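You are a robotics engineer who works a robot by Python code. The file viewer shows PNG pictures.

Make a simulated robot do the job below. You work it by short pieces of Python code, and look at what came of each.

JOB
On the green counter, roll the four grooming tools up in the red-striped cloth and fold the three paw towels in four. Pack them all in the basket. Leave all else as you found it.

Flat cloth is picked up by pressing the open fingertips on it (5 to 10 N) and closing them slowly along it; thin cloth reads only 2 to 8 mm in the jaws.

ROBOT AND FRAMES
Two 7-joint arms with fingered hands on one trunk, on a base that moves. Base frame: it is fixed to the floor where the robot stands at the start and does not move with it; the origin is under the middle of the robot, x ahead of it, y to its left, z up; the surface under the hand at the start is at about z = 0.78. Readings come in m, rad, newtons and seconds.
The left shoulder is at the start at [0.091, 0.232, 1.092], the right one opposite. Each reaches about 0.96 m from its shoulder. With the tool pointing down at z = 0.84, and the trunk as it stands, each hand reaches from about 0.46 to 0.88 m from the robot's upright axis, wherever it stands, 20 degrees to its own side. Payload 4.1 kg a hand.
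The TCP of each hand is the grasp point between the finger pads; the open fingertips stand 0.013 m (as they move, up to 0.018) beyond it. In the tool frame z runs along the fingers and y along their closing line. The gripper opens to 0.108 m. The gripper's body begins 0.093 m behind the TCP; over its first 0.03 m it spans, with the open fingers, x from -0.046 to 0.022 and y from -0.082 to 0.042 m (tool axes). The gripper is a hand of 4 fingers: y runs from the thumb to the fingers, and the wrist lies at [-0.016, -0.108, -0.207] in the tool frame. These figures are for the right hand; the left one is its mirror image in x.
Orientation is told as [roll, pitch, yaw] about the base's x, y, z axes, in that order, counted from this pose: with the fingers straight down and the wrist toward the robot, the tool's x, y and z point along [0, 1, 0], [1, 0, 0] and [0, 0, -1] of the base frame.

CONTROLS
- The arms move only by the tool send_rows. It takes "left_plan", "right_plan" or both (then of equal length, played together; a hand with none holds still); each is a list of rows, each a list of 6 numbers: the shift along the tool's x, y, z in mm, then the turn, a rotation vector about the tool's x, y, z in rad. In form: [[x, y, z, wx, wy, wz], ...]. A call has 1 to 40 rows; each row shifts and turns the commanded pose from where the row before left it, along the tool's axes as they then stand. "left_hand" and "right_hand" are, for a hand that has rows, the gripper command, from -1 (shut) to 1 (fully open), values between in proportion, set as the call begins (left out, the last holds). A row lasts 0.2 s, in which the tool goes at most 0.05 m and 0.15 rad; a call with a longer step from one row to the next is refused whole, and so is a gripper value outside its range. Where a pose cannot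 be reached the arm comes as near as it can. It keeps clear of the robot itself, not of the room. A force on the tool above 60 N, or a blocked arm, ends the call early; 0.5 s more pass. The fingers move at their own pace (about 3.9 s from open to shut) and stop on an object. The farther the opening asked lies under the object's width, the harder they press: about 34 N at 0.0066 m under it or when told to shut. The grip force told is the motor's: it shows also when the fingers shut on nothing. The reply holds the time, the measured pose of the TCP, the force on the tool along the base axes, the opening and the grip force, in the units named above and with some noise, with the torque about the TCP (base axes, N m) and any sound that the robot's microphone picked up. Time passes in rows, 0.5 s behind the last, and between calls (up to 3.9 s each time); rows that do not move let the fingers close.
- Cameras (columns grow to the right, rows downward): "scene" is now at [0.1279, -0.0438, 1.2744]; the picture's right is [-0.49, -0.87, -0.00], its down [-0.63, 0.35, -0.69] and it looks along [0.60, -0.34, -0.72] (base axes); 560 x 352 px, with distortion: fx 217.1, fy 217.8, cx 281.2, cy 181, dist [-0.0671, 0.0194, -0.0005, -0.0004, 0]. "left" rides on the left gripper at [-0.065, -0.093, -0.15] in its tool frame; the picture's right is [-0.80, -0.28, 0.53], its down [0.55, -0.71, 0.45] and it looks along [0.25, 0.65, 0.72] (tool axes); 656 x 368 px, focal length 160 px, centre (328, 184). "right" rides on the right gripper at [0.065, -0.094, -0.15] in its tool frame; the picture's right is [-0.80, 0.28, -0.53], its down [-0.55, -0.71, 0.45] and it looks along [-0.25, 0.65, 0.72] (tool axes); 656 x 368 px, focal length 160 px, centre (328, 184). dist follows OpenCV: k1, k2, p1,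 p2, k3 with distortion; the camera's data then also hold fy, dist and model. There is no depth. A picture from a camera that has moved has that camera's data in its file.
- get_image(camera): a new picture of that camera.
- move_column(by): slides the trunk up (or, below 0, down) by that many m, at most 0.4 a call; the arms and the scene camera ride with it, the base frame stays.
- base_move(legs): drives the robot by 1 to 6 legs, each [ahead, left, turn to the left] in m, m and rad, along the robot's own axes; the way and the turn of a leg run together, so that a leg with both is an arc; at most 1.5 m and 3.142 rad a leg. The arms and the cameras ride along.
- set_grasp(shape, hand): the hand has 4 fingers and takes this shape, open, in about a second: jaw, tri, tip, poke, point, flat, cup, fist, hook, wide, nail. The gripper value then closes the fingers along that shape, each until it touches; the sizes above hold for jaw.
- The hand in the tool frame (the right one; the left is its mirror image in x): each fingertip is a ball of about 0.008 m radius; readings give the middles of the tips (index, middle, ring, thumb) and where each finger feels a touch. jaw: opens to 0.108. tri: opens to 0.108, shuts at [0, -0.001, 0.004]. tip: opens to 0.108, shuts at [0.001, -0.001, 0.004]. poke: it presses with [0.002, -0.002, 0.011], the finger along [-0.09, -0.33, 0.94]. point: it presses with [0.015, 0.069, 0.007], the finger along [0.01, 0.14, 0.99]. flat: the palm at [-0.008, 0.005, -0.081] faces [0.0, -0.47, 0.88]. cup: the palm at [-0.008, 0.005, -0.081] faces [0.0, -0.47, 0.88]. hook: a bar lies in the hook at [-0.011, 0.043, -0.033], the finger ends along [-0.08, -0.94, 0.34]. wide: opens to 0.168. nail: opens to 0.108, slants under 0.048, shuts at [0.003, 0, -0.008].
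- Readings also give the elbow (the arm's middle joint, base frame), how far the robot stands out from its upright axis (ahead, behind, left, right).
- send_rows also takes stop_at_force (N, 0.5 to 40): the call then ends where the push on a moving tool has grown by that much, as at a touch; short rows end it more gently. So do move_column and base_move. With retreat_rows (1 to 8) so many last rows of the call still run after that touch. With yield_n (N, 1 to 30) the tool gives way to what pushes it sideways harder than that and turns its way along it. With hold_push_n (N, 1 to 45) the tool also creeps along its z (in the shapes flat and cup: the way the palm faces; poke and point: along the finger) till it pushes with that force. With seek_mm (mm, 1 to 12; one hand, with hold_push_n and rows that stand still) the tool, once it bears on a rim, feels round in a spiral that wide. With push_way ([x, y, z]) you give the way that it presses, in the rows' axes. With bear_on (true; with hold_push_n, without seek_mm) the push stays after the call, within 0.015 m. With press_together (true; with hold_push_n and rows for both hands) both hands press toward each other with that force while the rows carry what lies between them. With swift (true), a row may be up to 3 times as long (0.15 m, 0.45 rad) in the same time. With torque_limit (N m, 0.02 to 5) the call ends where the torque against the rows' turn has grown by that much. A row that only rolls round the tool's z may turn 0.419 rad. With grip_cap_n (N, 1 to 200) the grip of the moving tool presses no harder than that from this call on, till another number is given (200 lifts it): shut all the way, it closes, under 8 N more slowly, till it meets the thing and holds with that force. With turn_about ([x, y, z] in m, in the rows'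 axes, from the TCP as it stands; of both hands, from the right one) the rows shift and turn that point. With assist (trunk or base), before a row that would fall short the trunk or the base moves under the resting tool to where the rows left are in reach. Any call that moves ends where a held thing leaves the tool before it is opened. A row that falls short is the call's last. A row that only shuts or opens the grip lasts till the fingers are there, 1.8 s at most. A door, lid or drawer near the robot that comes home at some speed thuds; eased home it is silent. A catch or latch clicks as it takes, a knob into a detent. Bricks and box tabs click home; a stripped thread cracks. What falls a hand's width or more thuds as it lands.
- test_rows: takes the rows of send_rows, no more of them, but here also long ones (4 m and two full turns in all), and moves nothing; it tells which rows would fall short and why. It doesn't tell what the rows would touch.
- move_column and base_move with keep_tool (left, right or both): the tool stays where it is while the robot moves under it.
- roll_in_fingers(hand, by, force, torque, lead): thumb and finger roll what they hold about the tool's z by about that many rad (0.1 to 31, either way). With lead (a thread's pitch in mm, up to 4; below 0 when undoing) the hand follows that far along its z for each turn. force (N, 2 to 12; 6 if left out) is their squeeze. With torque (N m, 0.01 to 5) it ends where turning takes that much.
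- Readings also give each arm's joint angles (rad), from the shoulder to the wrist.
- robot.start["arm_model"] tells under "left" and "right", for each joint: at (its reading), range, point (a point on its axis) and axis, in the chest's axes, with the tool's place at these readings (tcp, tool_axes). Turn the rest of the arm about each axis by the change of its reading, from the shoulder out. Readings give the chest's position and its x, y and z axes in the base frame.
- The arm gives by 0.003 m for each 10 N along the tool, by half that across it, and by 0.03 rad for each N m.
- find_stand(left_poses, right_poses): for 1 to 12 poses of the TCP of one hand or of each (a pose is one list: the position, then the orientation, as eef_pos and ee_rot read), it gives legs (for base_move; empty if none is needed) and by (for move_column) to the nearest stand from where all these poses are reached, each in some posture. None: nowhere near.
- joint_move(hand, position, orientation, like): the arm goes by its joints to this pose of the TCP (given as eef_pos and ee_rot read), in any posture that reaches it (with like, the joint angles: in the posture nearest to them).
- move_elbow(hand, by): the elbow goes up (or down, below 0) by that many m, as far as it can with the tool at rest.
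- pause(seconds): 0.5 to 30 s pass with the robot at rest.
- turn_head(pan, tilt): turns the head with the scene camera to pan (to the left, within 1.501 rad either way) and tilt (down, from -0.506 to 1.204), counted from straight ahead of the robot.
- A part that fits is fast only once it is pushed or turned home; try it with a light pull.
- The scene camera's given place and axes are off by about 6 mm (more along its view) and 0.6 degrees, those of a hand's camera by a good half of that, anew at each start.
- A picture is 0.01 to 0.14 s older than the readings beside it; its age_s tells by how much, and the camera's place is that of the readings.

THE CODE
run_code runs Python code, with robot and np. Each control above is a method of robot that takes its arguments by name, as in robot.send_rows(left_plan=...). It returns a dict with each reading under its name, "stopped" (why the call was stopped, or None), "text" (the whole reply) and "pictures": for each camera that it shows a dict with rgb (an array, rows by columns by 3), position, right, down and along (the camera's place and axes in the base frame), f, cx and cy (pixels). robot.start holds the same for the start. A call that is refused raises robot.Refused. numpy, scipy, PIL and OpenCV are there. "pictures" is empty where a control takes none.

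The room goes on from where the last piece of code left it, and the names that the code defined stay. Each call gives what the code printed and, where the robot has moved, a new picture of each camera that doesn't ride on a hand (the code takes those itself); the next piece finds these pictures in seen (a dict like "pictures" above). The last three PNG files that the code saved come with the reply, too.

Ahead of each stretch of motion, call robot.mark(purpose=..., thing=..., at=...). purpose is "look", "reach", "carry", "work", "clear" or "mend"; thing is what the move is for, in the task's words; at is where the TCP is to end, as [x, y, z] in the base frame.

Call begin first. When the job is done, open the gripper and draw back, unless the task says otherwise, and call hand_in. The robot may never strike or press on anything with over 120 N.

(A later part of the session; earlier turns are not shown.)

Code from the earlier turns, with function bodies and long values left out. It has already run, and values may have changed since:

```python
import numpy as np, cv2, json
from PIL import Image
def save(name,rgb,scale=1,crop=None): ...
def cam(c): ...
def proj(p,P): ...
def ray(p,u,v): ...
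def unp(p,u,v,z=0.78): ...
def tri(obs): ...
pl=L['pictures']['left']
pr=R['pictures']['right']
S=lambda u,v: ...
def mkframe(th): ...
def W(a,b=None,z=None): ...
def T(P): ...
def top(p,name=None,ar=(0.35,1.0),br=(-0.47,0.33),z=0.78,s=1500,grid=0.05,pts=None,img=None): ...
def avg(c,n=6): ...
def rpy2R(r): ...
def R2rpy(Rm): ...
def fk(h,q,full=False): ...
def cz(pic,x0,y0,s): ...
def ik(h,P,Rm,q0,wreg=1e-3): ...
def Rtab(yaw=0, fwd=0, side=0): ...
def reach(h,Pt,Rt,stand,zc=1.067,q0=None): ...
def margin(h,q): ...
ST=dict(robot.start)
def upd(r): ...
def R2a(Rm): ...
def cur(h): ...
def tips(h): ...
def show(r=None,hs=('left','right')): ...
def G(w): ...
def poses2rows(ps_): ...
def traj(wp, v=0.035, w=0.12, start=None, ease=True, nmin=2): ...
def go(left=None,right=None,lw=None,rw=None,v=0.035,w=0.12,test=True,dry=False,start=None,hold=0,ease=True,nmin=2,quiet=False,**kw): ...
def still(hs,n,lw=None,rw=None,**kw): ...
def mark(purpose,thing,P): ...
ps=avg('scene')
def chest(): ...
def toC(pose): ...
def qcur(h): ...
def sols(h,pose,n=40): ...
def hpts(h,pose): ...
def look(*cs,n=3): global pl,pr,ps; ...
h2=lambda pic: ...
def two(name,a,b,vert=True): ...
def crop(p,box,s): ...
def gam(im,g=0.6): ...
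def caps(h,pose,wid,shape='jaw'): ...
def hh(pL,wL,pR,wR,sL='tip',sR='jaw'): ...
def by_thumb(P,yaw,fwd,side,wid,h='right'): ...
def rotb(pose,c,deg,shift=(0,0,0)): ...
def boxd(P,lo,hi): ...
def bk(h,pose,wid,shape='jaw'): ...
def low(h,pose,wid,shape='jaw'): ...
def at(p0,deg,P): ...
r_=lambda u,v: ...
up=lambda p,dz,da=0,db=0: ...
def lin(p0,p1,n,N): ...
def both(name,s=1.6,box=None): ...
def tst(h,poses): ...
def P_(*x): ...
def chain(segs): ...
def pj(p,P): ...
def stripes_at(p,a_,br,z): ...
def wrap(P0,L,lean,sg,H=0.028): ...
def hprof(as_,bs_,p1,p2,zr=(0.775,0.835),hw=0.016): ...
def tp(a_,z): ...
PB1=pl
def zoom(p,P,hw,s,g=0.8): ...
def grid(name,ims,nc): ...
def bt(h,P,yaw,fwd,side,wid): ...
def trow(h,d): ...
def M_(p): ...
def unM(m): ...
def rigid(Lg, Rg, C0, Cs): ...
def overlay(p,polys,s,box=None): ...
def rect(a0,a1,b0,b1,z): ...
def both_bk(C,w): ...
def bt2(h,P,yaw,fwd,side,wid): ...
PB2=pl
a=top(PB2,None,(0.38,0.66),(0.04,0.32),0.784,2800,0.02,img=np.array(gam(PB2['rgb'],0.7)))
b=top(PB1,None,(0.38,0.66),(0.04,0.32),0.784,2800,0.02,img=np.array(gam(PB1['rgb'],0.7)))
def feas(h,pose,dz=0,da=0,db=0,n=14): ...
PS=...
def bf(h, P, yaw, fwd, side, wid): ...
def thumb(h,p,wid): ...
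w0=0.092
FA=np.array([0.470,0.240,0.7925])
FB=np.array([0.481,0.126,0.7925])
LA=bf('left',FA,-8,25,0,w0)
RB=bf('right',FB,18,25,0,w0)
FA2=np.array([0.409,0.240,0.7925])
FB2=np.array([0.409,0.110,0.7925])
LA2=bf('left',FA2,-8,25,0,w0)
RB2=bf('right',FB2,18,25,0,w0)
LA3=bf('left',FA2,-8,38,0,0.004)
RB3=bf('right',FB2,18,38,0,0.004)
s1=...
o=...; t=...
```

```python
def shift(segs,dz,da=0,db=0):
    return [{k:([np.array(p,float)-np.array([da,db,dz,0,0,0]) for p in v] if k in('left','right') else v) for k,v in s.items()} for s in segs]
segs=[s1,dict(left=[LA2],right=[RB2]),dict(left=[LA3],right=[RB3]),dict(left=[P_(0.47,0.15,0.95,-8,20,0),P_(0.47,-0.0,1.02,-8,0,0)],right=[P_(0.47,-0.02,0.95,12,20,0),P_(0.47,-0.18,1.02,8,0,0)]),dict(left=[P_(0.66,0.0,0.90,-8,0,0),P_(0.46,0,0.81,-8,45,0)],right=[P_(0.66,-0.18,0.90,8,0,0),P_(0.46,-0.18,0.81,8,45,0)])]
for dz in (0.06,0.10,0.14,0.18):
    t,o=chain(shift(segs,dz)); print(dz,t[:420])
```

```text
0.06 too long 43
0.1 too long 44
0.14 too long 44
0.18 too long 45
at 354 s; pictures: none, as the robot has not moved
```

```python
def chain(segs,maxn=40):
    st={h:cur(h) for h in ('left','right')}; P={h:[st[h]] for h in st}; outs=[]; lab=[]
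    for i,s in enumerate(segs):
        wp={h:s[h] for h in ('left','right') if h in s}
        rows,out=traj(wp,s.get('v',0.045),s.get('w',0.14),st,False,1)
        n=len(next(iter(rows.values())))
        for h in P:
            P[h]+=list(out[h][1:]) if h in out else [st[h]]*n
            st[h]=P[h][-1]
        outs.append(out); lab+=[i]*n
    used=[h for h in P if any(h in s for s in segs)]
    N=len(lab); idx=list(range(N+1))
    if N>maxn:
        ends={i+1 for i in range(N) if i==N-1 or lab[i]!=lab[i+1]}
        k=maxn-len(ends)
        idx=sorted({0}|ends|set(np.linspace(0,N,k+1).round().astype(int).tolist()))[:maxn+1]
    R={h:poses2rows(np.array(P[h])[idx]) for h in used}
    txt=robot.test_rows(**{h+'_plan':R[h] for h in used})['text'].split('\nleft fingertips')[0].split('\nright fingertips')[0]
    txt=txt.replace('(1 is at the shoulder)','').replace('; with assist the robot looks for a place from which the rows are in reach','')
    if not txt.startswith('every'): txt+=' || segs of rows: '+''.join(str(lab[i-1]) for i in idx[1:])
    return str(N)+' '+txt,outs
for dz in (0.06,0.10,0.14,0.18):
    t,o=chain(shift(segs,dz)); print(dz,t)
```

```text
0.06 43 left hand would fall short: row 16, 17, 18, 19, 20, 21, 22, 23, 24, 25, 26, 35 (row 16: joint 4, 7 at its end ; short by 0.023 m and 0.035 rad; another posture of the arm reaches the last pose)
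right hand would fall short: row 15, 33, 35 (row 15: the arm would meet the robot's body; short by 0.014 m and 0.07 rad; another posture of the arm reaches the last pose) || segs of rows: 00000000000112233333334444444444444
0.1 44 left hand would fall short: row 19, 20, 21, 22, 23, 24, 25, 26, 36 (row 19: joint 4, 7 at its end ; short by 0.06 m and 0.105 rad; another posture of the arm reaches the last pose)
right hand would fall short: row 15, 16, 34, 36 (row 15: the arm would meet the robot's body; short by 0.004 m and 0.017 rad; another posture of the arm reaches the last pose) || segs of rows: 000000000000112233333334444444444444
0.14 44 left hand would fall short: row 19, 20, 21, 22, 23, 24, 25, 36 (row 19: joint 4, 7 at its end ; short by 0.017 m and 0.017 rad; another posture of the arm reaches the last pose)
right hand would fall short: row 15, 16, 34, 35, 36 (row 15: the arm would meet the robot's body; short by 0.018 m and 0.087 rad; another posture of the arm reaches the last pose) || segs of rows: 000000000000112233333334444444444444
0.18 45 left hand would fall short: row 22, 23, 24, 25, 26, 35, 38 (row 22: joint 4, 7 at its end ; short by 0.047 m and 0.087 rad; another posture of the arm reaches the last pose)
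right hand would fall short: row 15, 16, 17, 18, 35, 36, 37, 38 (row 15: the arm would meet the robot's body; short by 0.037 m and 0.0 rad; another posture of the arm reaches the last pose) || segs of rows: 00000000000001122333333334444444444444
at 354 s; pictures: scene
```

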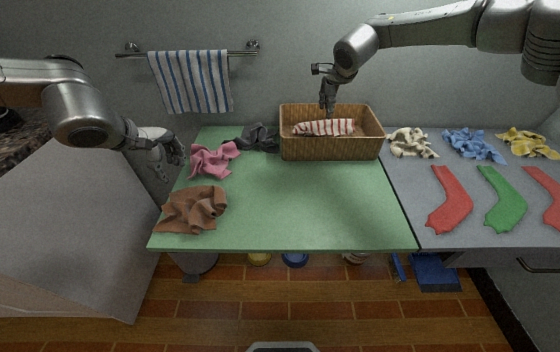

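```python
look('scene',n=4)
save('g3_s.png',gam(ps['rgb'],0.7) if False else np.array(gam(ps['rgb'],0.7)),4,(0,60,280,352))
P=T(unp(ps,136,324,0.0)); print('cab floor corner',P)
for z in (0.86,0.9,0.95):
    print(z,[T(unp(ps,u_,v_,z)).round(3) for u_,v_ in ((90,108),(45,143),(3,176))])
```

```text
cab floor corner [0.362 0.677 0.   ]
0.86 [array([0.974, 0.735, 0.86 ]), array([0.73 , 0.737, 0.86 ]), array([0.571, 0.732, 0.86 ])]
0.9 [array([0.896, 0.657, 0.9  ]), array([0.675, 0.659, 0.9  ]), array([0.531, 0.655, 0.9  ])]
0.95 [array([0.797, 0.561, 0.95 ]), array([0.606, 0.562, 0.95 ]), array([0.481, 0.558, 0.95 ])]
at 354 s; pictures: g3_s.png
```

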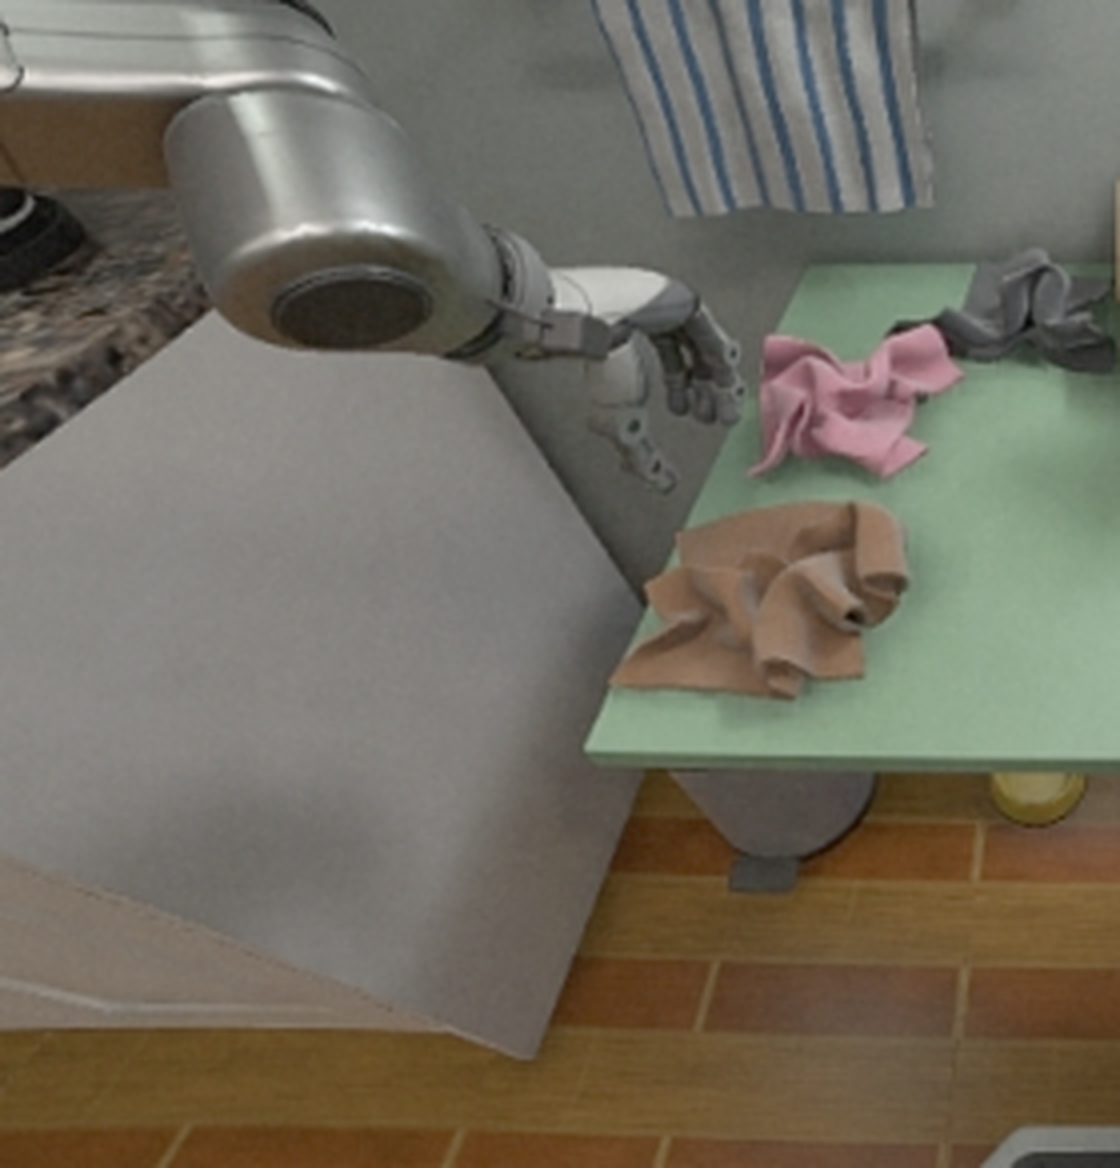

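```python
w0=0.045
FC=np.array([0.574,0.243,0.7925]); FC2=np.array([0.570,0.268,0.7925])
for yw in (-70,-60,-50):
    LC=bf('left',FC,yw,30,0,w0); LC2=bf('left',FC2,yw,30,0,w0); LC3=bf('left',FC2,yw,38,0,0.004)
    s1=dict(left=[P_(0.56,0.245,0.87,(yw-10)/2,16,0),up(LC,0.03,0,0.004),up(LC,0.006)])
    s4=dict(left=[up(LC3,0.07,0,0.0),P_(0.56,0.20,0.97,-35,22,0),P_(0.56,0.05,1.08,-5,12,0)],right=[P_(0.76,-0.21,0.95,2,0,10),P_(0.65,-0.20,0.94,0,0,40),P_(0.56,-0.17,0.90,0,0,70)])
    t,o=chain([s1,dict(left=[LC2]),dict(left=[LC3]),s4]); print(yw,t,thumb('left',LC,w0).round(3),thumb('left',LC3,0.004).round(3))
```

```text
-70 28 left hand would fall short: row 5, 6, 7, 8, 9, 10, 11, 13 (row 5: joint 7 at its end ; short by 0.009 m and 0.105 rad; another posture of the arm reaches the last pose) || segs of rows: 0000000000001233333333333333 [0.558 0.294 0.763] [0.565 0.283 0.781]
-60 24 left hand would fall short: row 5, 6, 7, 8, 9, 15 (row 5: joint 7 at its end ; short by 0.011 m and 0.122 rad; another posture of the arm reaches the last pose) || segs of rows: 000000000012333333333333 [0.55  0.29  0.763] [0.562 0.282 0.781]
-50 21 left hand would fall short: row 16, 17, 18, 19, 20, 21 (row 16: joint 3, 5 at its end ; short by 0.027 m and 0.105 rad; another posture of the arm reaches the last pose) || segs of rows: 000000000123333333333 [0.542 0.285 0.763] [0.56  0.281 0.781]
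at 354 s; pictures: scene
```

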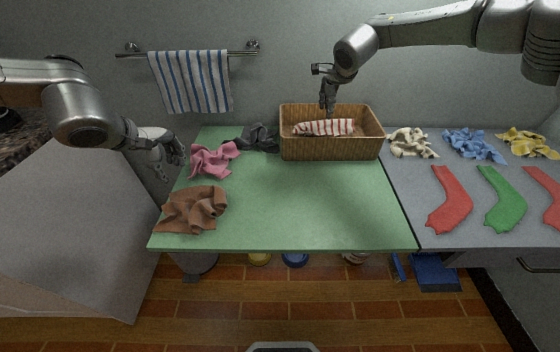

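```python
def jpath(h,q1,n=11,q0=None):
    o,C=chest(); q0=np.array(ST[h+'_joint angles']) if q0 is None else q0; out=[]
    for t in np.linspace(0,1,n):
        P,Rt,pts,axs=fk(h,q0+(q1-q0)*t,True); out.append(np.r_[C@P+o,R2a(C@Rt),C@pts[3]+o])
    return np.array(out)
def iks(h,pose,q0):
    P,Rm=toC(pose); q,e=ik(h,P,Rm,np.array(q0,float),2e-3); return q,e
yw=-70; LC=bf('left',FC,yw,30,0,w0); LH=up(LC,0.075,0,0.0)
s=sols('left',LH,40); print(s.round(2))
```

```text
[[ 1.94  1.38 -2.55  1.62 -2.59 -0.94 -2.2   0.3   0.47  1.24]
 [ 1.85  1.46 -2.35  1.65 -2.75 -0.88 -2.08  0.28  0.49  1.22]
 [ 1.75  1.52 -2.19  1.68 -2.86 -0.84 -1.98  0.26  0.5   1.2 ]
 [ 1.75  1.52 -2.19  1.68 -2.86 -0.84 -1.98  0.26  0.5   1.2 ]
 [ 1.75  1.52 -2.19  1.68 -2.86 -0.84 -1.98  0.26  0.5   1.2 ]
 [ 1.75  1.52 -2.19  1.68 -2.86 -0.84 -1.98  0.26  0.5   1.2 ]
 [ 0.86  1.6  -1.02  1.81  2.86 -0.78 -1.49  0.21  0.54  1.11]
 [ 0.83  1.59 -0.98  1.81  2.84 -0.78 -1.47  0.21  0.54  1.11]
 [ 0.23  1.06  0.09  1.91  2.03 -1.2  -0.84  0.18  0.5   0.89]
 [ 0.23  1.01  0.12  1.91  1.99 -1.25 -0.82  0.19  0.49  0.88]
 [ 0.24  0.93  0.18  1.92  1.93 -1.33 -0.79  0.19  0.48  0.86]
 [ 0.25  0.88  0.22  1.92  1.89 -1.38 -0.77  0.2   0.47  0.84]
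 [ 0.3   0.69  0.36  1.93  1.76 -1.6  -0.71  0.22  0.42  0.8 ]
 [-1.13  2.56  0.39  1.47 -2.35 -1.09 -2.26  0.31  0.42  1.24]
 [-1.13  2.56  0.39  1.47 -2.36 -1.09 -2.26  0.31  0.42  1.24]
 [-1.14  2.54  0.42  1.47 -2.38 -1.08 -2.25  0.3   0.43  1.24]
 [ 0.43  0.42  0.59  1.94  1.58 -1.94 -0.68  0.27  0.33  0.77]
 [ 1.84  0.41  2.49  1.53 -1.37 -2.   -2.62  0.48  0.2   1.19]
 [ 1.85  0.42  2.51  1.53 -1.38 -1.99 -2.62  0.48  0.2   1.19]
 [ 1.79  1.52 -2.57  1.85  0.56  0.83  0.67  0.26  0.5   1.2 ]
 [ 1.47  1.6  -2.14  1.82  0.33  0.78  0.86  0.23  0.52  1.16]
 [ 1.32  1.61 -1.96  1.8   0.25  0.78  0.93  0.22  0.53  1.15]
 [ 0.98  1.61 -1.52  1.77  0.07  0.78  1.1   0.21  0.54  1.11]
 [ 0.6   1.53 -1.01  1.7  -0.2   0.82  1.34  0.2   0.54  1.06]
 [ 0.5   1.48 -0.84  1.67 -0.32  0.85  1.43  0.19  0.54  1.04]
 [ 0.32  1.31 -0.46  1.6  -0.64  0.98  1.68  0.19  0.53  0.97]
 [ 0.27  1.07 -0.13  1.55 -0.97  1.2   1.88  0.19  0.5   0.9 ]
 [-1.15  2.47  0.26  1.78  0.86  1.    0.53  0.28  0.45  1.23]
 [ 0.33  0.69  0.3   1.52 -1.41  1.61  2.04  0.23  0.42  0.81]
 [ 0.42  0.5   0.53  1.52 -1.63  1.86  2.06  0.27  0.36  0.78]
 [ 1.89  0.43  2.57  1.94  1.57  1.95  0.1   0.47  0.2   1.2 ]
 [ 1.89  0.43  2.57  1.94  1.57  1.95  0.1   0.47  0.2   1.2 ]]
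at 354 s; pictures: none, as the robot has not moved
```

```python
LH=P_(0.470,0.256,0.845,38,0,0)
s1=dict(left=[P_(0.505,0.245,0.885,18,0,0),LH],right=[P_(0.70,-0.19,0.955,2,0,22),P_(0.57,-0.13,0.92,0,0,55)])
s2=dict(left=[up(LH,-0.05)]); s3=dict(left=[P_(0.47,0.25,0.88,35,0,0),P_(0.52,0.17,0.99,15,5,0),P_(0.56,0.07,1.075,0,10,0)])
t,o=chain([s1,s2,s3]); print(t)
print([(bk('right',b,0.045)) for b in o[0]['right']])
assert 'every' in t
mark('reach','corner of the brown paw towel',LH)
go(**s1,lw=0.032,rw=0.06)
look('left','right','scene',n=3); PB3=pl;PB4=pr
grid('g4_z.png',[zoom(pl,(0.475,0.245,0.79),50,8,0.7),zoom(pr,(0.475,0.22,0.79),50,8,0.7),zoom(PB2,(0.475,0.245,0.79),40,10,0.7),zoom(ps,(0.475,0.245,0.79),25,16,0.7)],2)
```

```text
20 every row is in reach
[0.0568, 0.0466, 0.0496, 0.0552, 0.0467, 0.0451, 0.053, 0.0687, 0.0841, 0.0994]
t 356.9 stopped: None
  >> left joints allow a turn about the tool's z of: [1.047, -4.712] | right joints allow a turn about the tool's z of: [5.236, -2.793]
  left [0.471 0.256 0.845] [37.9  0.1 -0.2] F [-1.1 -0.   0.5] w 0.0324 gf 0.0 q [ 1.83  1.44 -1.94  2.39 -2.12  1.37 -1.08]
  right [ 0.57  -0.131  0.918] [ 0.2  0.2 54.8] F [-2.   1.8 -1.1] w 0.058 gf 0.1 q [ 1.42  1.29 -1.44  2.16 -2.37  0.4  -1.01]
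at 357 s; pictures: scene, g4_z.png
```

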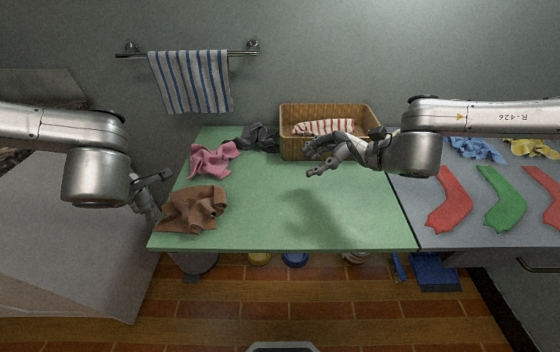

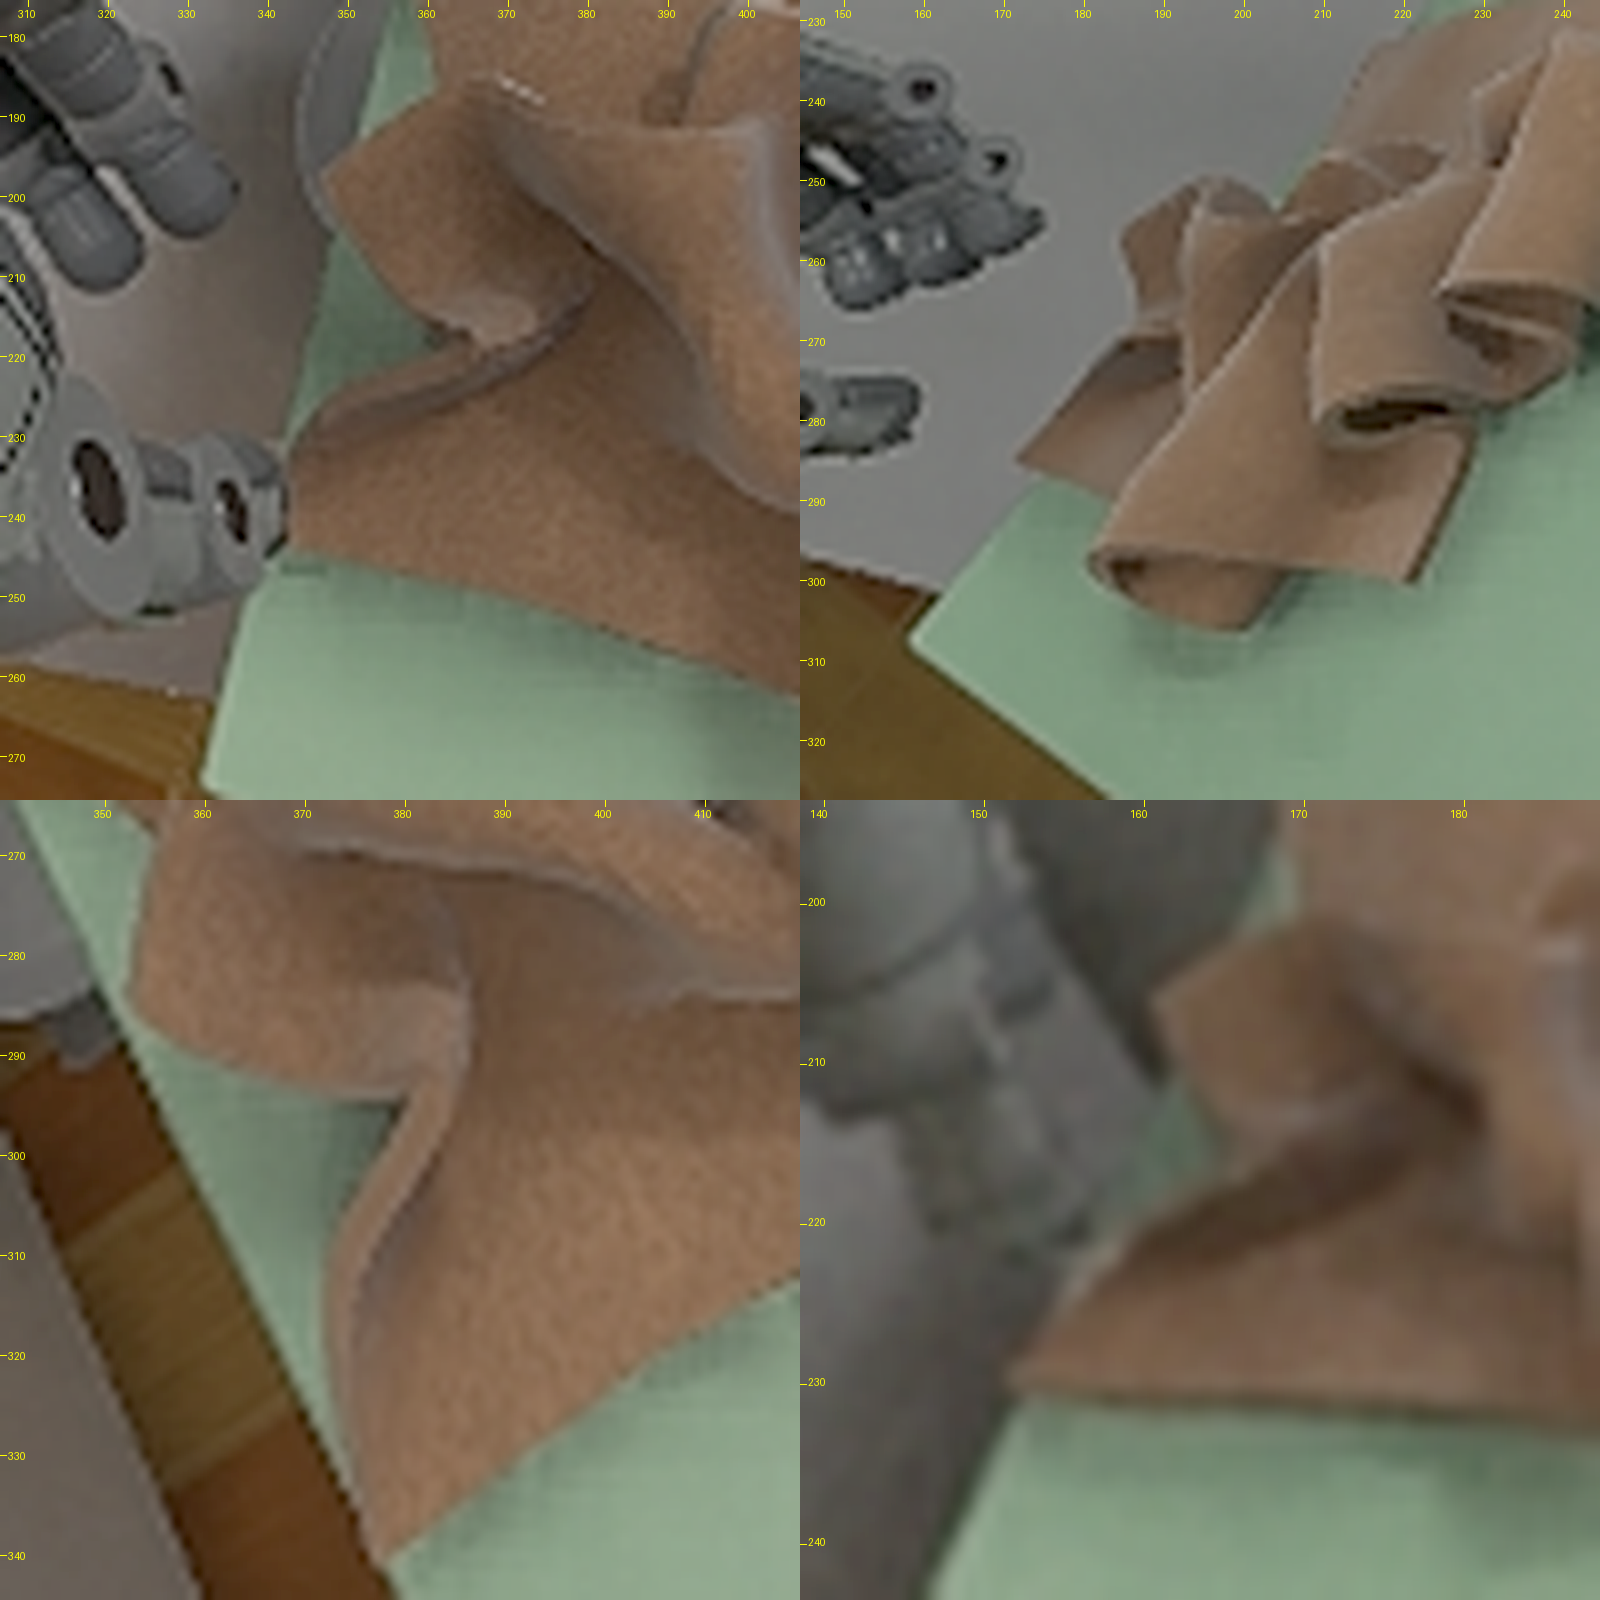

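```python
def T3(*obs):
    P,e=tri(list(obs)); P=T(P); print(P.round(4),[x.tolist() for x in e]); return P
A=T3((PB2,376.8,340.3),(PB4,171.5,285),(ps,151.3,229.7))
B=T3((PB2,481.5,252.5),(PB4,221.5,300.3),(PB1,409,247))
F1=T3((PB2,373.5,308),(PB3,349.5,224.5),(PB4,185,270))
F2=T3((PB2,382,292),(PB3,368,218.5))
F3=T3((PB2,353,285),(PB3,347.3,198.3),(PB4,184.8,257.5))
Lp=T3((PB2,461,298.5),(PB4,181,298))
print(T(np.array(PB3['position'])),T(np.array(PB4['position'])))
a=top(PB3,None,(0.42,0.56),(0.08,0.30),0.795,4500,0.01,img=np.array(gam(PB3['rgb'],0.7)))
b=top(PB2,None,(0.42,0.56),(0.08,0.30),0.795,4500,0.01,img=np.array(gam(PB2['rgb'],0.7)))
Image.fromarray(np.vstack([a,b])).save('g4_t.png')
```

```text
[0.448 0.271 0.794] [[0.7, 2.6], [1.2, 1.4], [-0.5, -1.9]]
[0.461 0.109 0.788] [[0.6, 0.1], [0.2, -0.3], [-0.1, 0.2]]
[0.477 0.25  0.806] [[-0.5, -0.8], [0.0, -3.4], [-1.4, 2.6]]
[0.487 0.233 0.79 ] [[0.1, -1.1], [-0.8, 0.5]]
[0.503 0.251 0.826] [[1.7, 1.4], [-1.0, -1.4], [0.5, -0.2]]
[0.443 0.161 0.827] [[-0.3, -0.3], [-0.1, 0.2]]
[0.436 0.146 0.995] [ 0.476 -0.216  1.059]
at 357 s; pictures: g4_t.png
```

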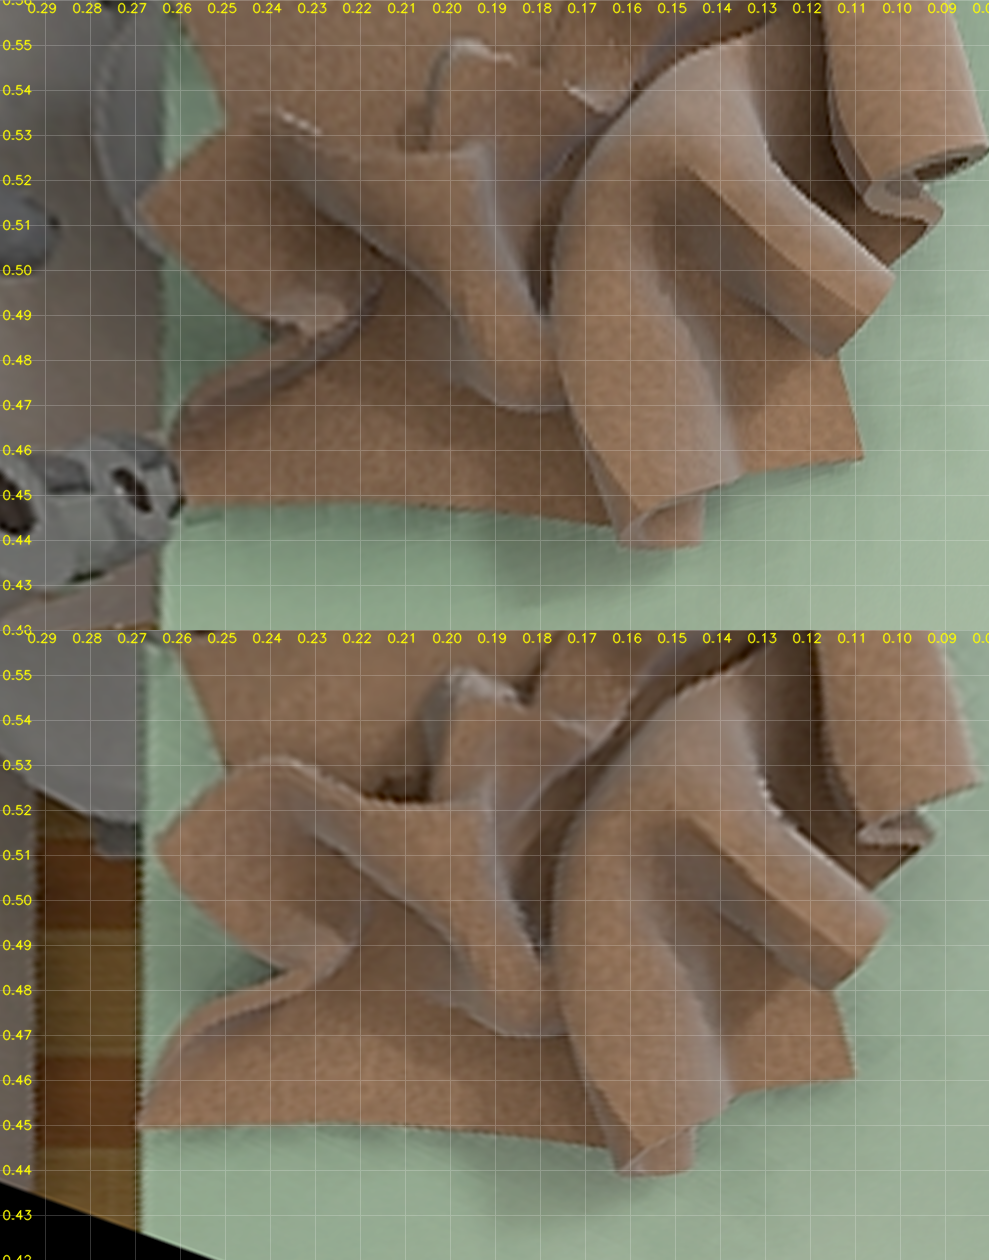

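```python
def bth(h,P,yaw,fwd,side,wid):
    x=(-1 if h=='right' else 1)*(0.007*wid/0.108-0.001)
    return np.r_[np.array(P)-Rtab(yaw,fwd,side)@np.array([x,-(wid/2+0.008),0.003]),yaw,fwd,side]
w0=0.032
LA=bth('left',(0.458,0.240,0.7965),48,-6,0,w0); print(LA,low('left',LA,w0))
mark('reach','corner of the brown paw towel',LA)
go(left=[up(LA,0.02,0.001,0.003),LA],v=[0.014,0.008])
look('left','right',n=1); A_=(pl,pr)
row=[[0,-2.7,0,0,0,0]]*6+[[0.]*6]*3
r=upd(robot.send_rows(left_plan=row,left_hand=-1,grip_cap_n=20)); show(r,['left']); print(tips('left'))
look('left','right',n=1)
grid('g5_z.png',[zoom(A_[0],(0.465,0.245,0.795),50,8,0.7),zoom(A_[1],(0.465,0.24,0.80),40,10,0.7),zoom(pl,(0.465,0.245,0.795),50,8,0.7),zoom(pr,(0.465,0.24,0.80),40,10,0.7)],2)
```

```text
[ 0.475  0.257  0.797 48.    -6.     0.   ] 0.781
t 358.8 stopped: None
  >> left joints allow a turn about the tool's z of: [1.047, -4.712]
  left [0.475 0.257 0.797] [48.  -6.   0.2] F [-0.3 -1.3  0.2] w 0.0324 gf 0.1 q [ 1.74  1.36 -1.96  2.27 -2.06  1.33 -0.95]
t 361.1 stopped: None
  >> left_mean force: [-1.38, 0.43, -1.26] | right_mean force: [-0.99, 2.19, -0.79] | left joints allow a turn about the tool's z of: [1.047, -4.712]
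  left [0.464 0.245 0.798] [48.  -6.   0.2] F [-1.6 -0.1 -1.3] w 0.0 gf 20.1 q [ 1.73  1.33 -1.95  2.31 -2.05  1.36 -0.9 ]
[[0.474 0.24  0.793]
 [0.456 0.256 0.791]
 [0.444 0.263 0.797]
 [0.456 0.237 0.795]]
at 361 s; pictures: scene, g5_z.png
```

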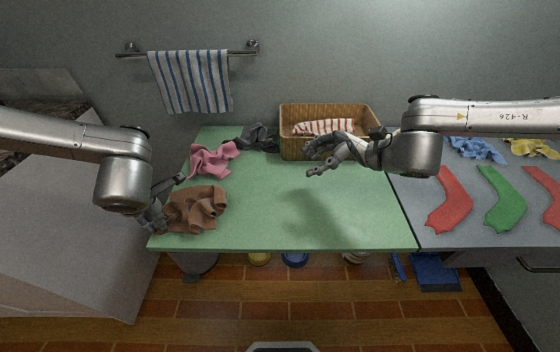

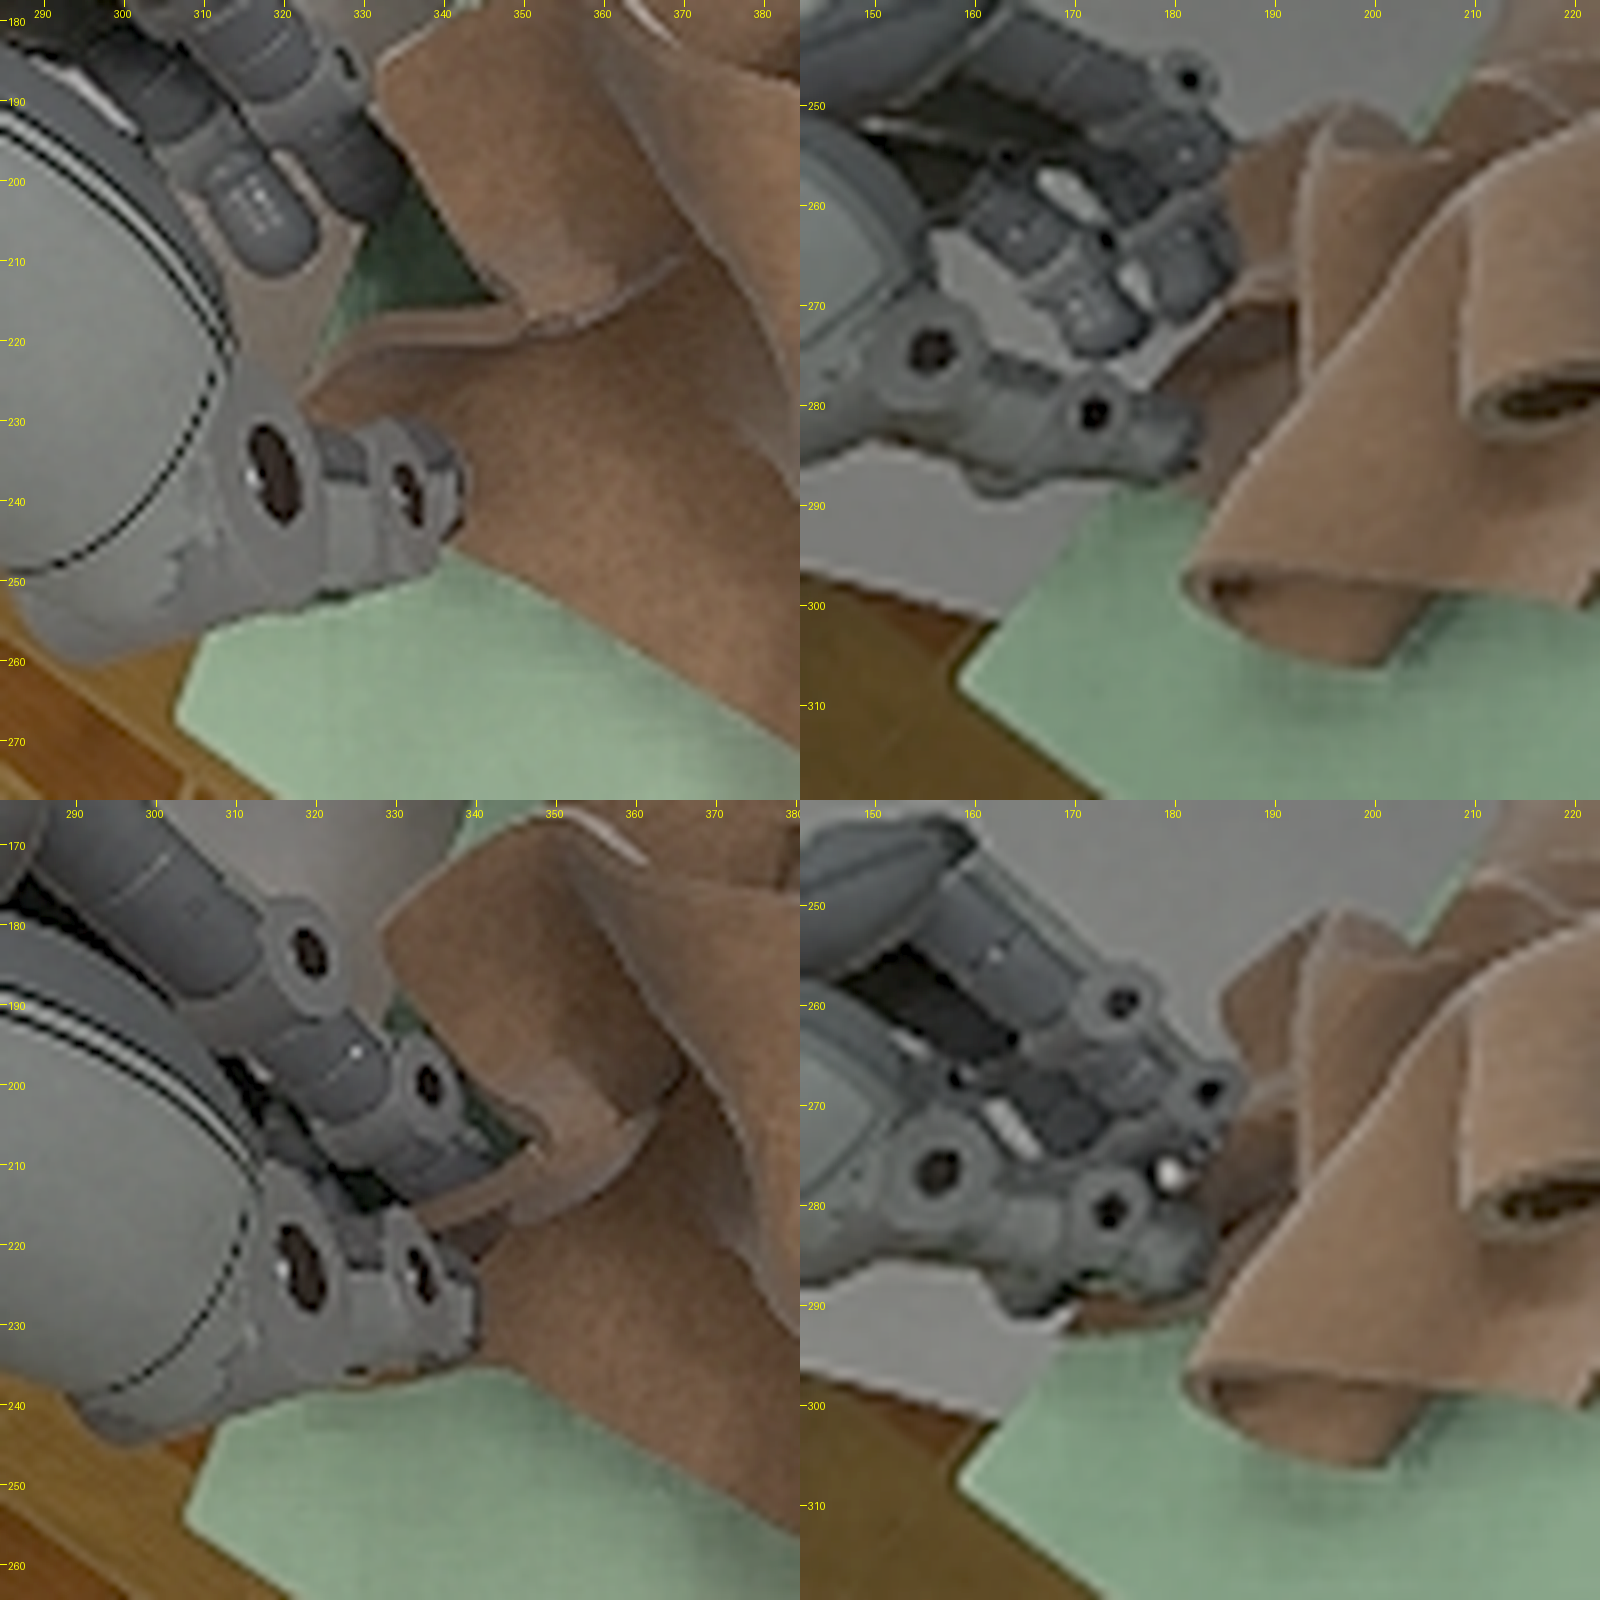

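```python
cl=cur('left'); L1_=[up(cl,0.025),P_(0.475,0.225,0.885,38,0,0)]
mark('work','shake out the brown paw towel',L1_[-1])
go(left=L1_,v=[0.012,0.025])
look('left','right','scene',n=1)
grid('g6_z.png',[zoom(pl,(0.48,0.21,0.84),90,4.5,0.7),zoom(pr,(0.48,0.21,0.84),67,6,0.7)],2)
```

```text
t 363.1 stopped: None
  >> left joints allow a turn about the tool's z of: [1.222, -4.887]
  left [0.475 0.224 0.885] [38. -0.  0.] F [-1.1 -0.7 -2.3] w 0.0 gf 20.0 q [ 1.93  1.38 -1.89  2.38 -1.98  1.44 -1.07]
at 363 s; pictures: scene, g6_z.png
```

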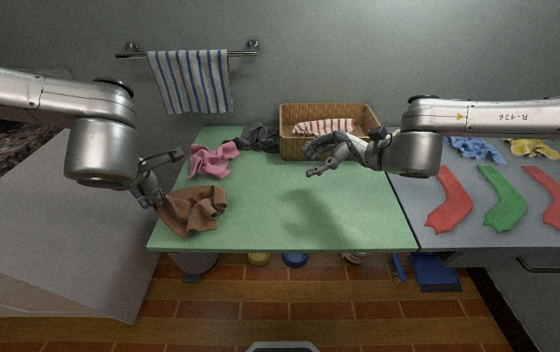

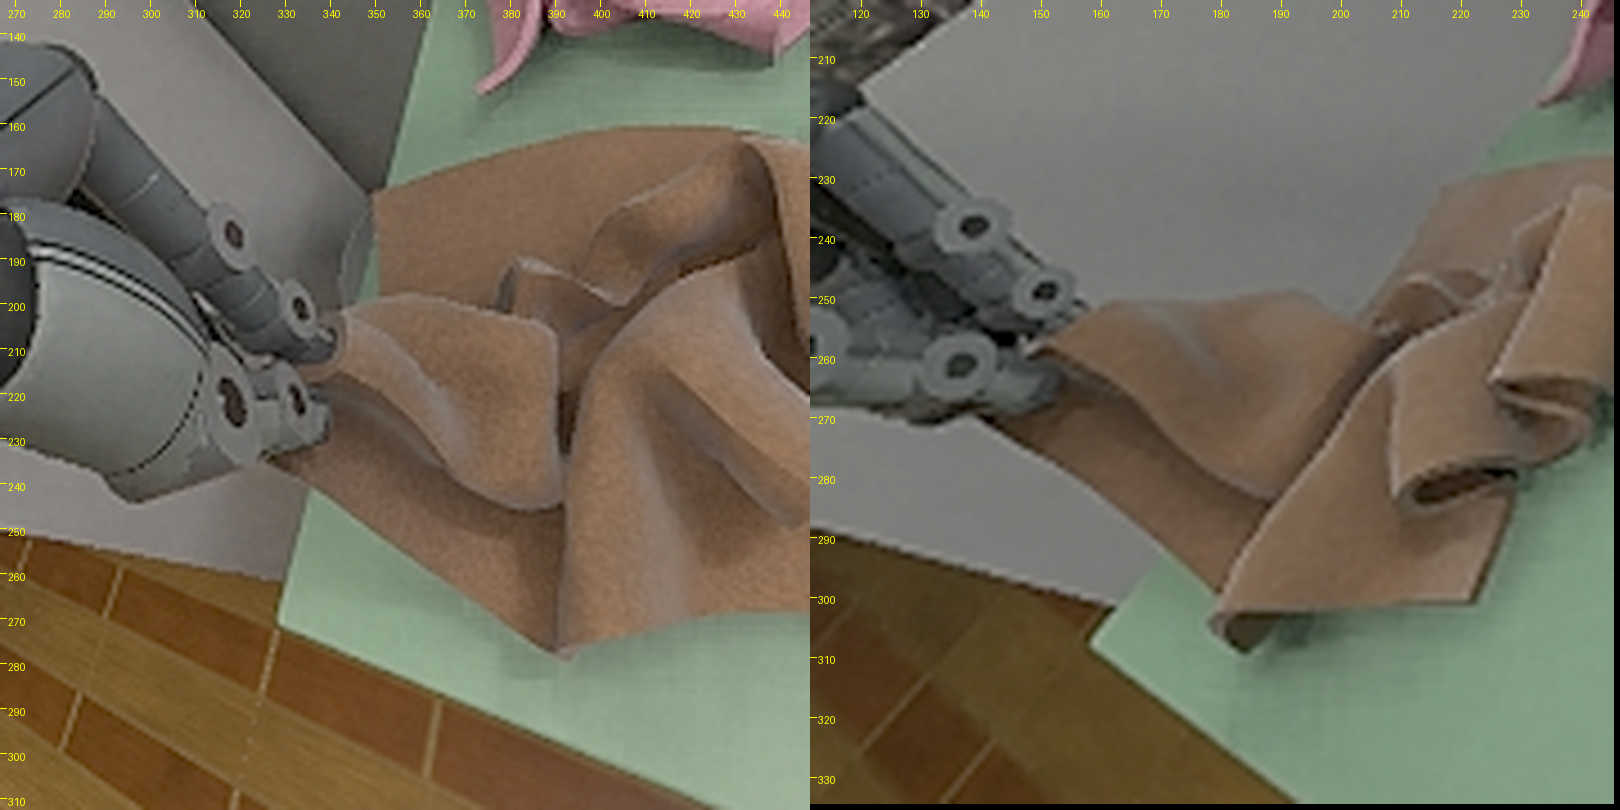

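```python
import inspect
print(cur('left'),cur('right'))
```

```text
[ 0.475  0.224  0.885 37.987 -0.     0.   ] [ 0.569 -0.131  0.918  0.172  0.229 54.775]
at 363 s; pictures: none, as the robot has not moved
```

```python
look('left','right','scene',n=2)
both('n1.png',1.5)
gam(crop(ps,(0,0,560,352),2.4),0.8).save('n2.png')
top(ps,'n3.png',ar=(0.38,0.98),br=(-0.45,0.35),s=1300)
```

```text
at 363 s; pictures: n1.png, n2.png, n3.png
```

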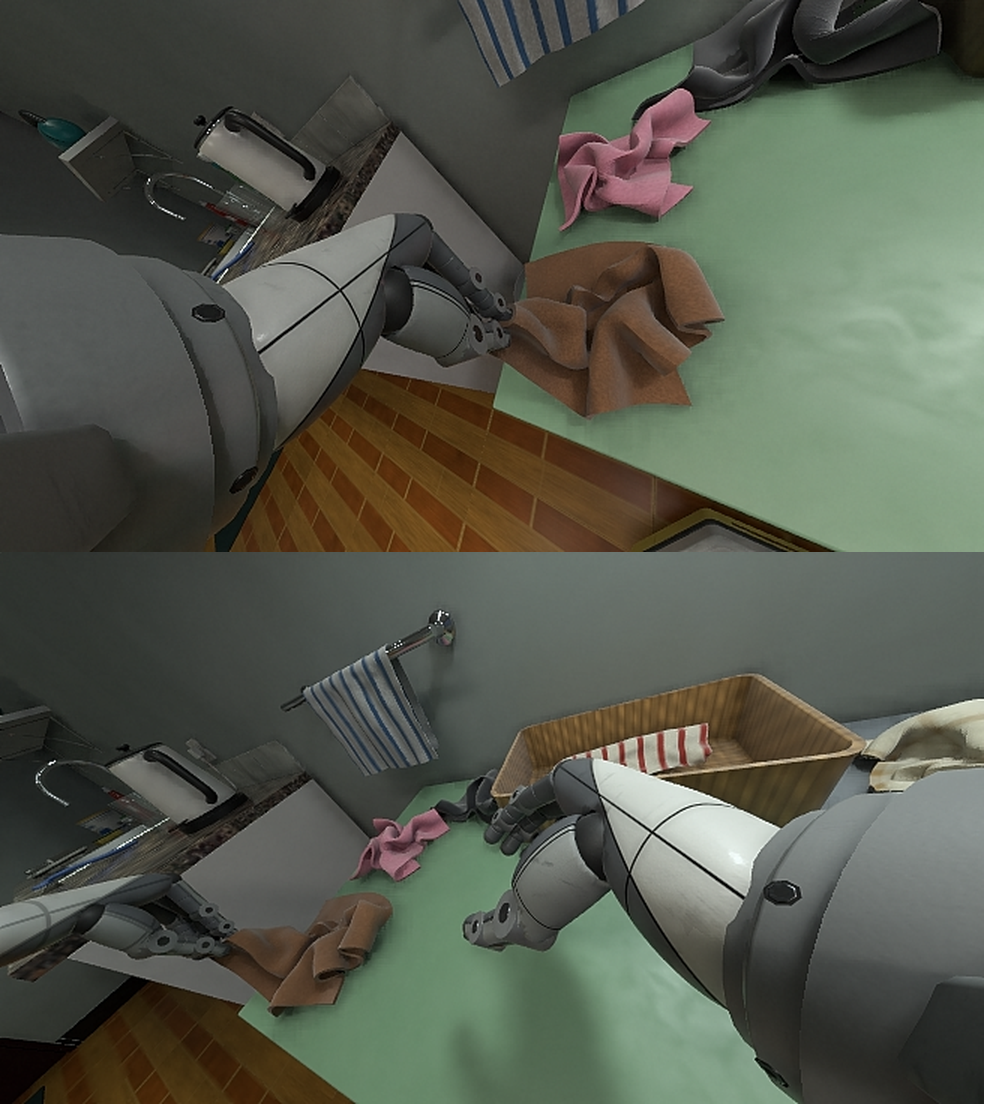

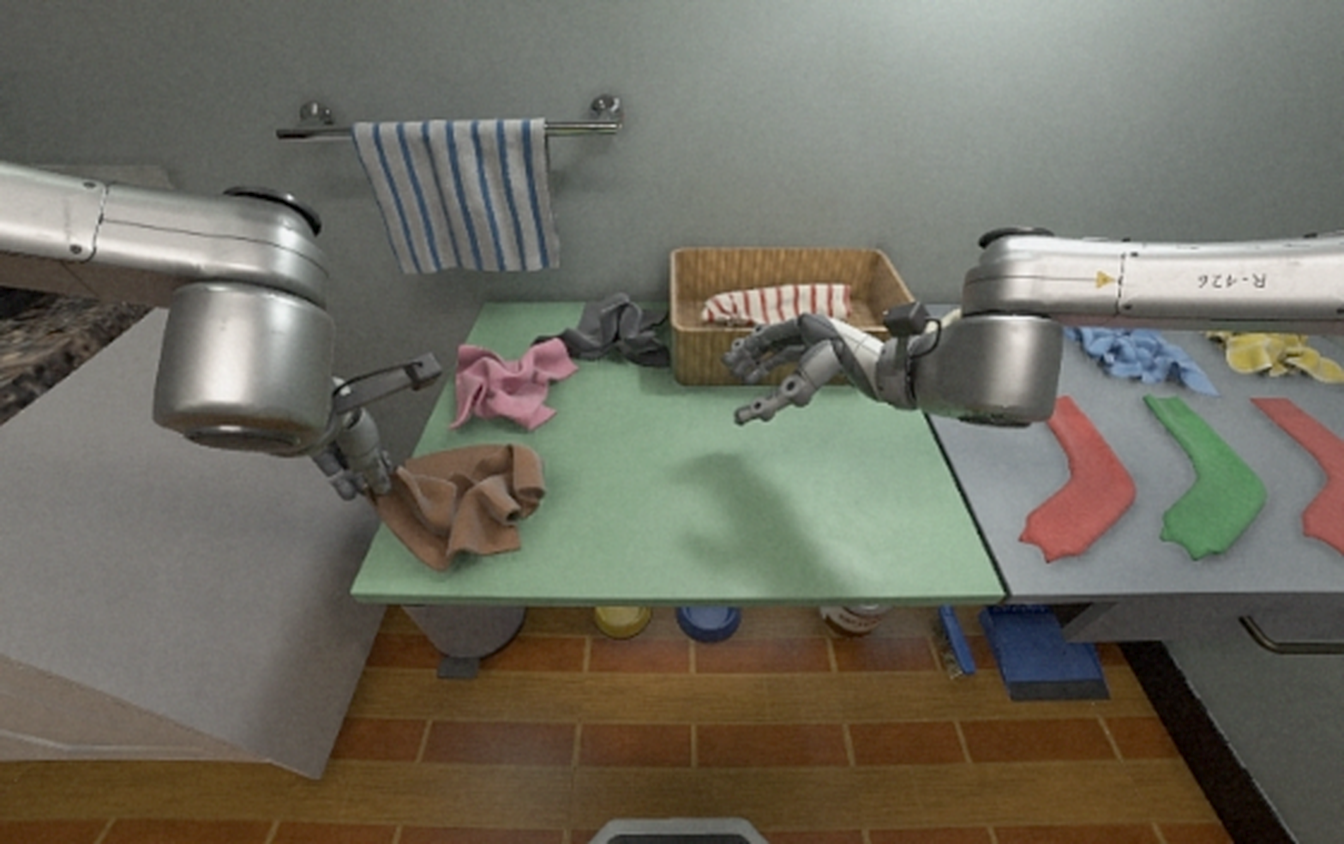

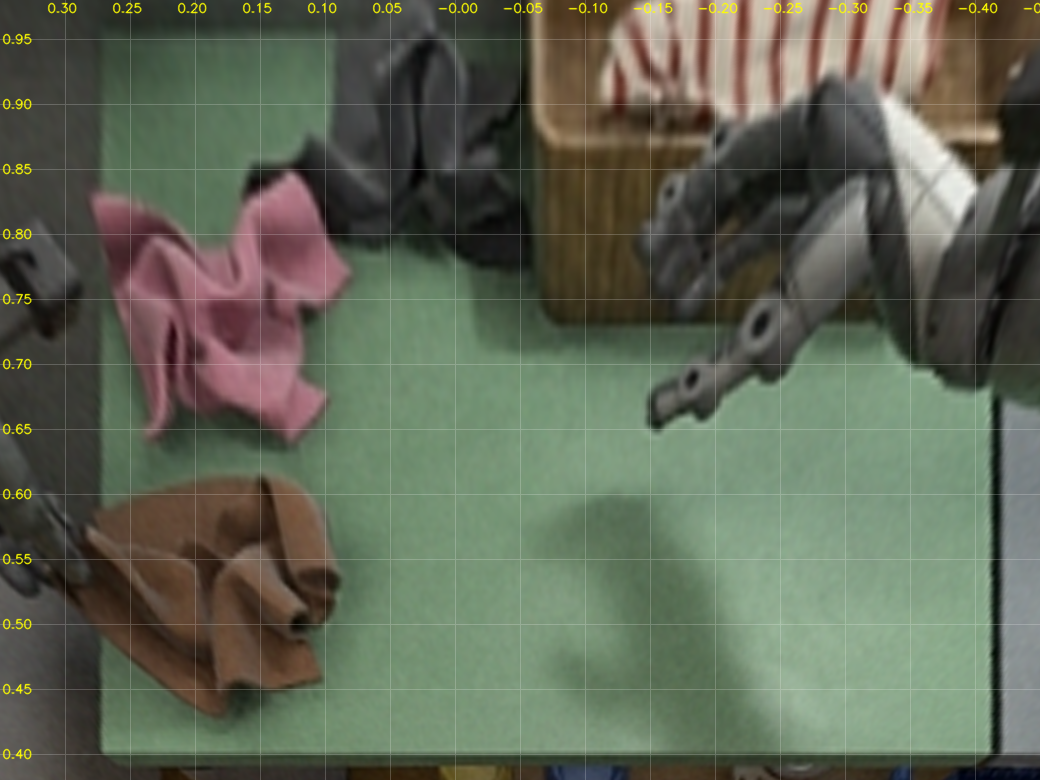

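```python
mark('carry','brown paw towel',[0.56,0.07,1.075])
r=go(left=[[0.52,0.17,0.99,15,5,0],[0.56,0.07,1.075,0,10,0]],v=0.028,w=0.1,hold=2)
look('left','right','scene',n=2)
both('n4.png',1.5)
gam(crop(ps,(80,20,400,300),4),0.8).save('n5.png')
```

```text
t 366.2 stopped: None
  >> left_mean force: [-0.4, -0.96, -1.02] | right_mean force: [-1.21, 2.34, -0.72] | left joints allow a turn about the tool's z of: [0.698, -5.411]
  left [0.56  0.069 1.074] [ 0.3 10.1  0. ] F [-0.1 -1.  -1. ] w 0.0 gf 20.0 q [ 2.2   1.23 -1.66  2.09 -1.74  1.22 -1.76]
at 368 s; pictures: scene, n4.png, n5.png
```

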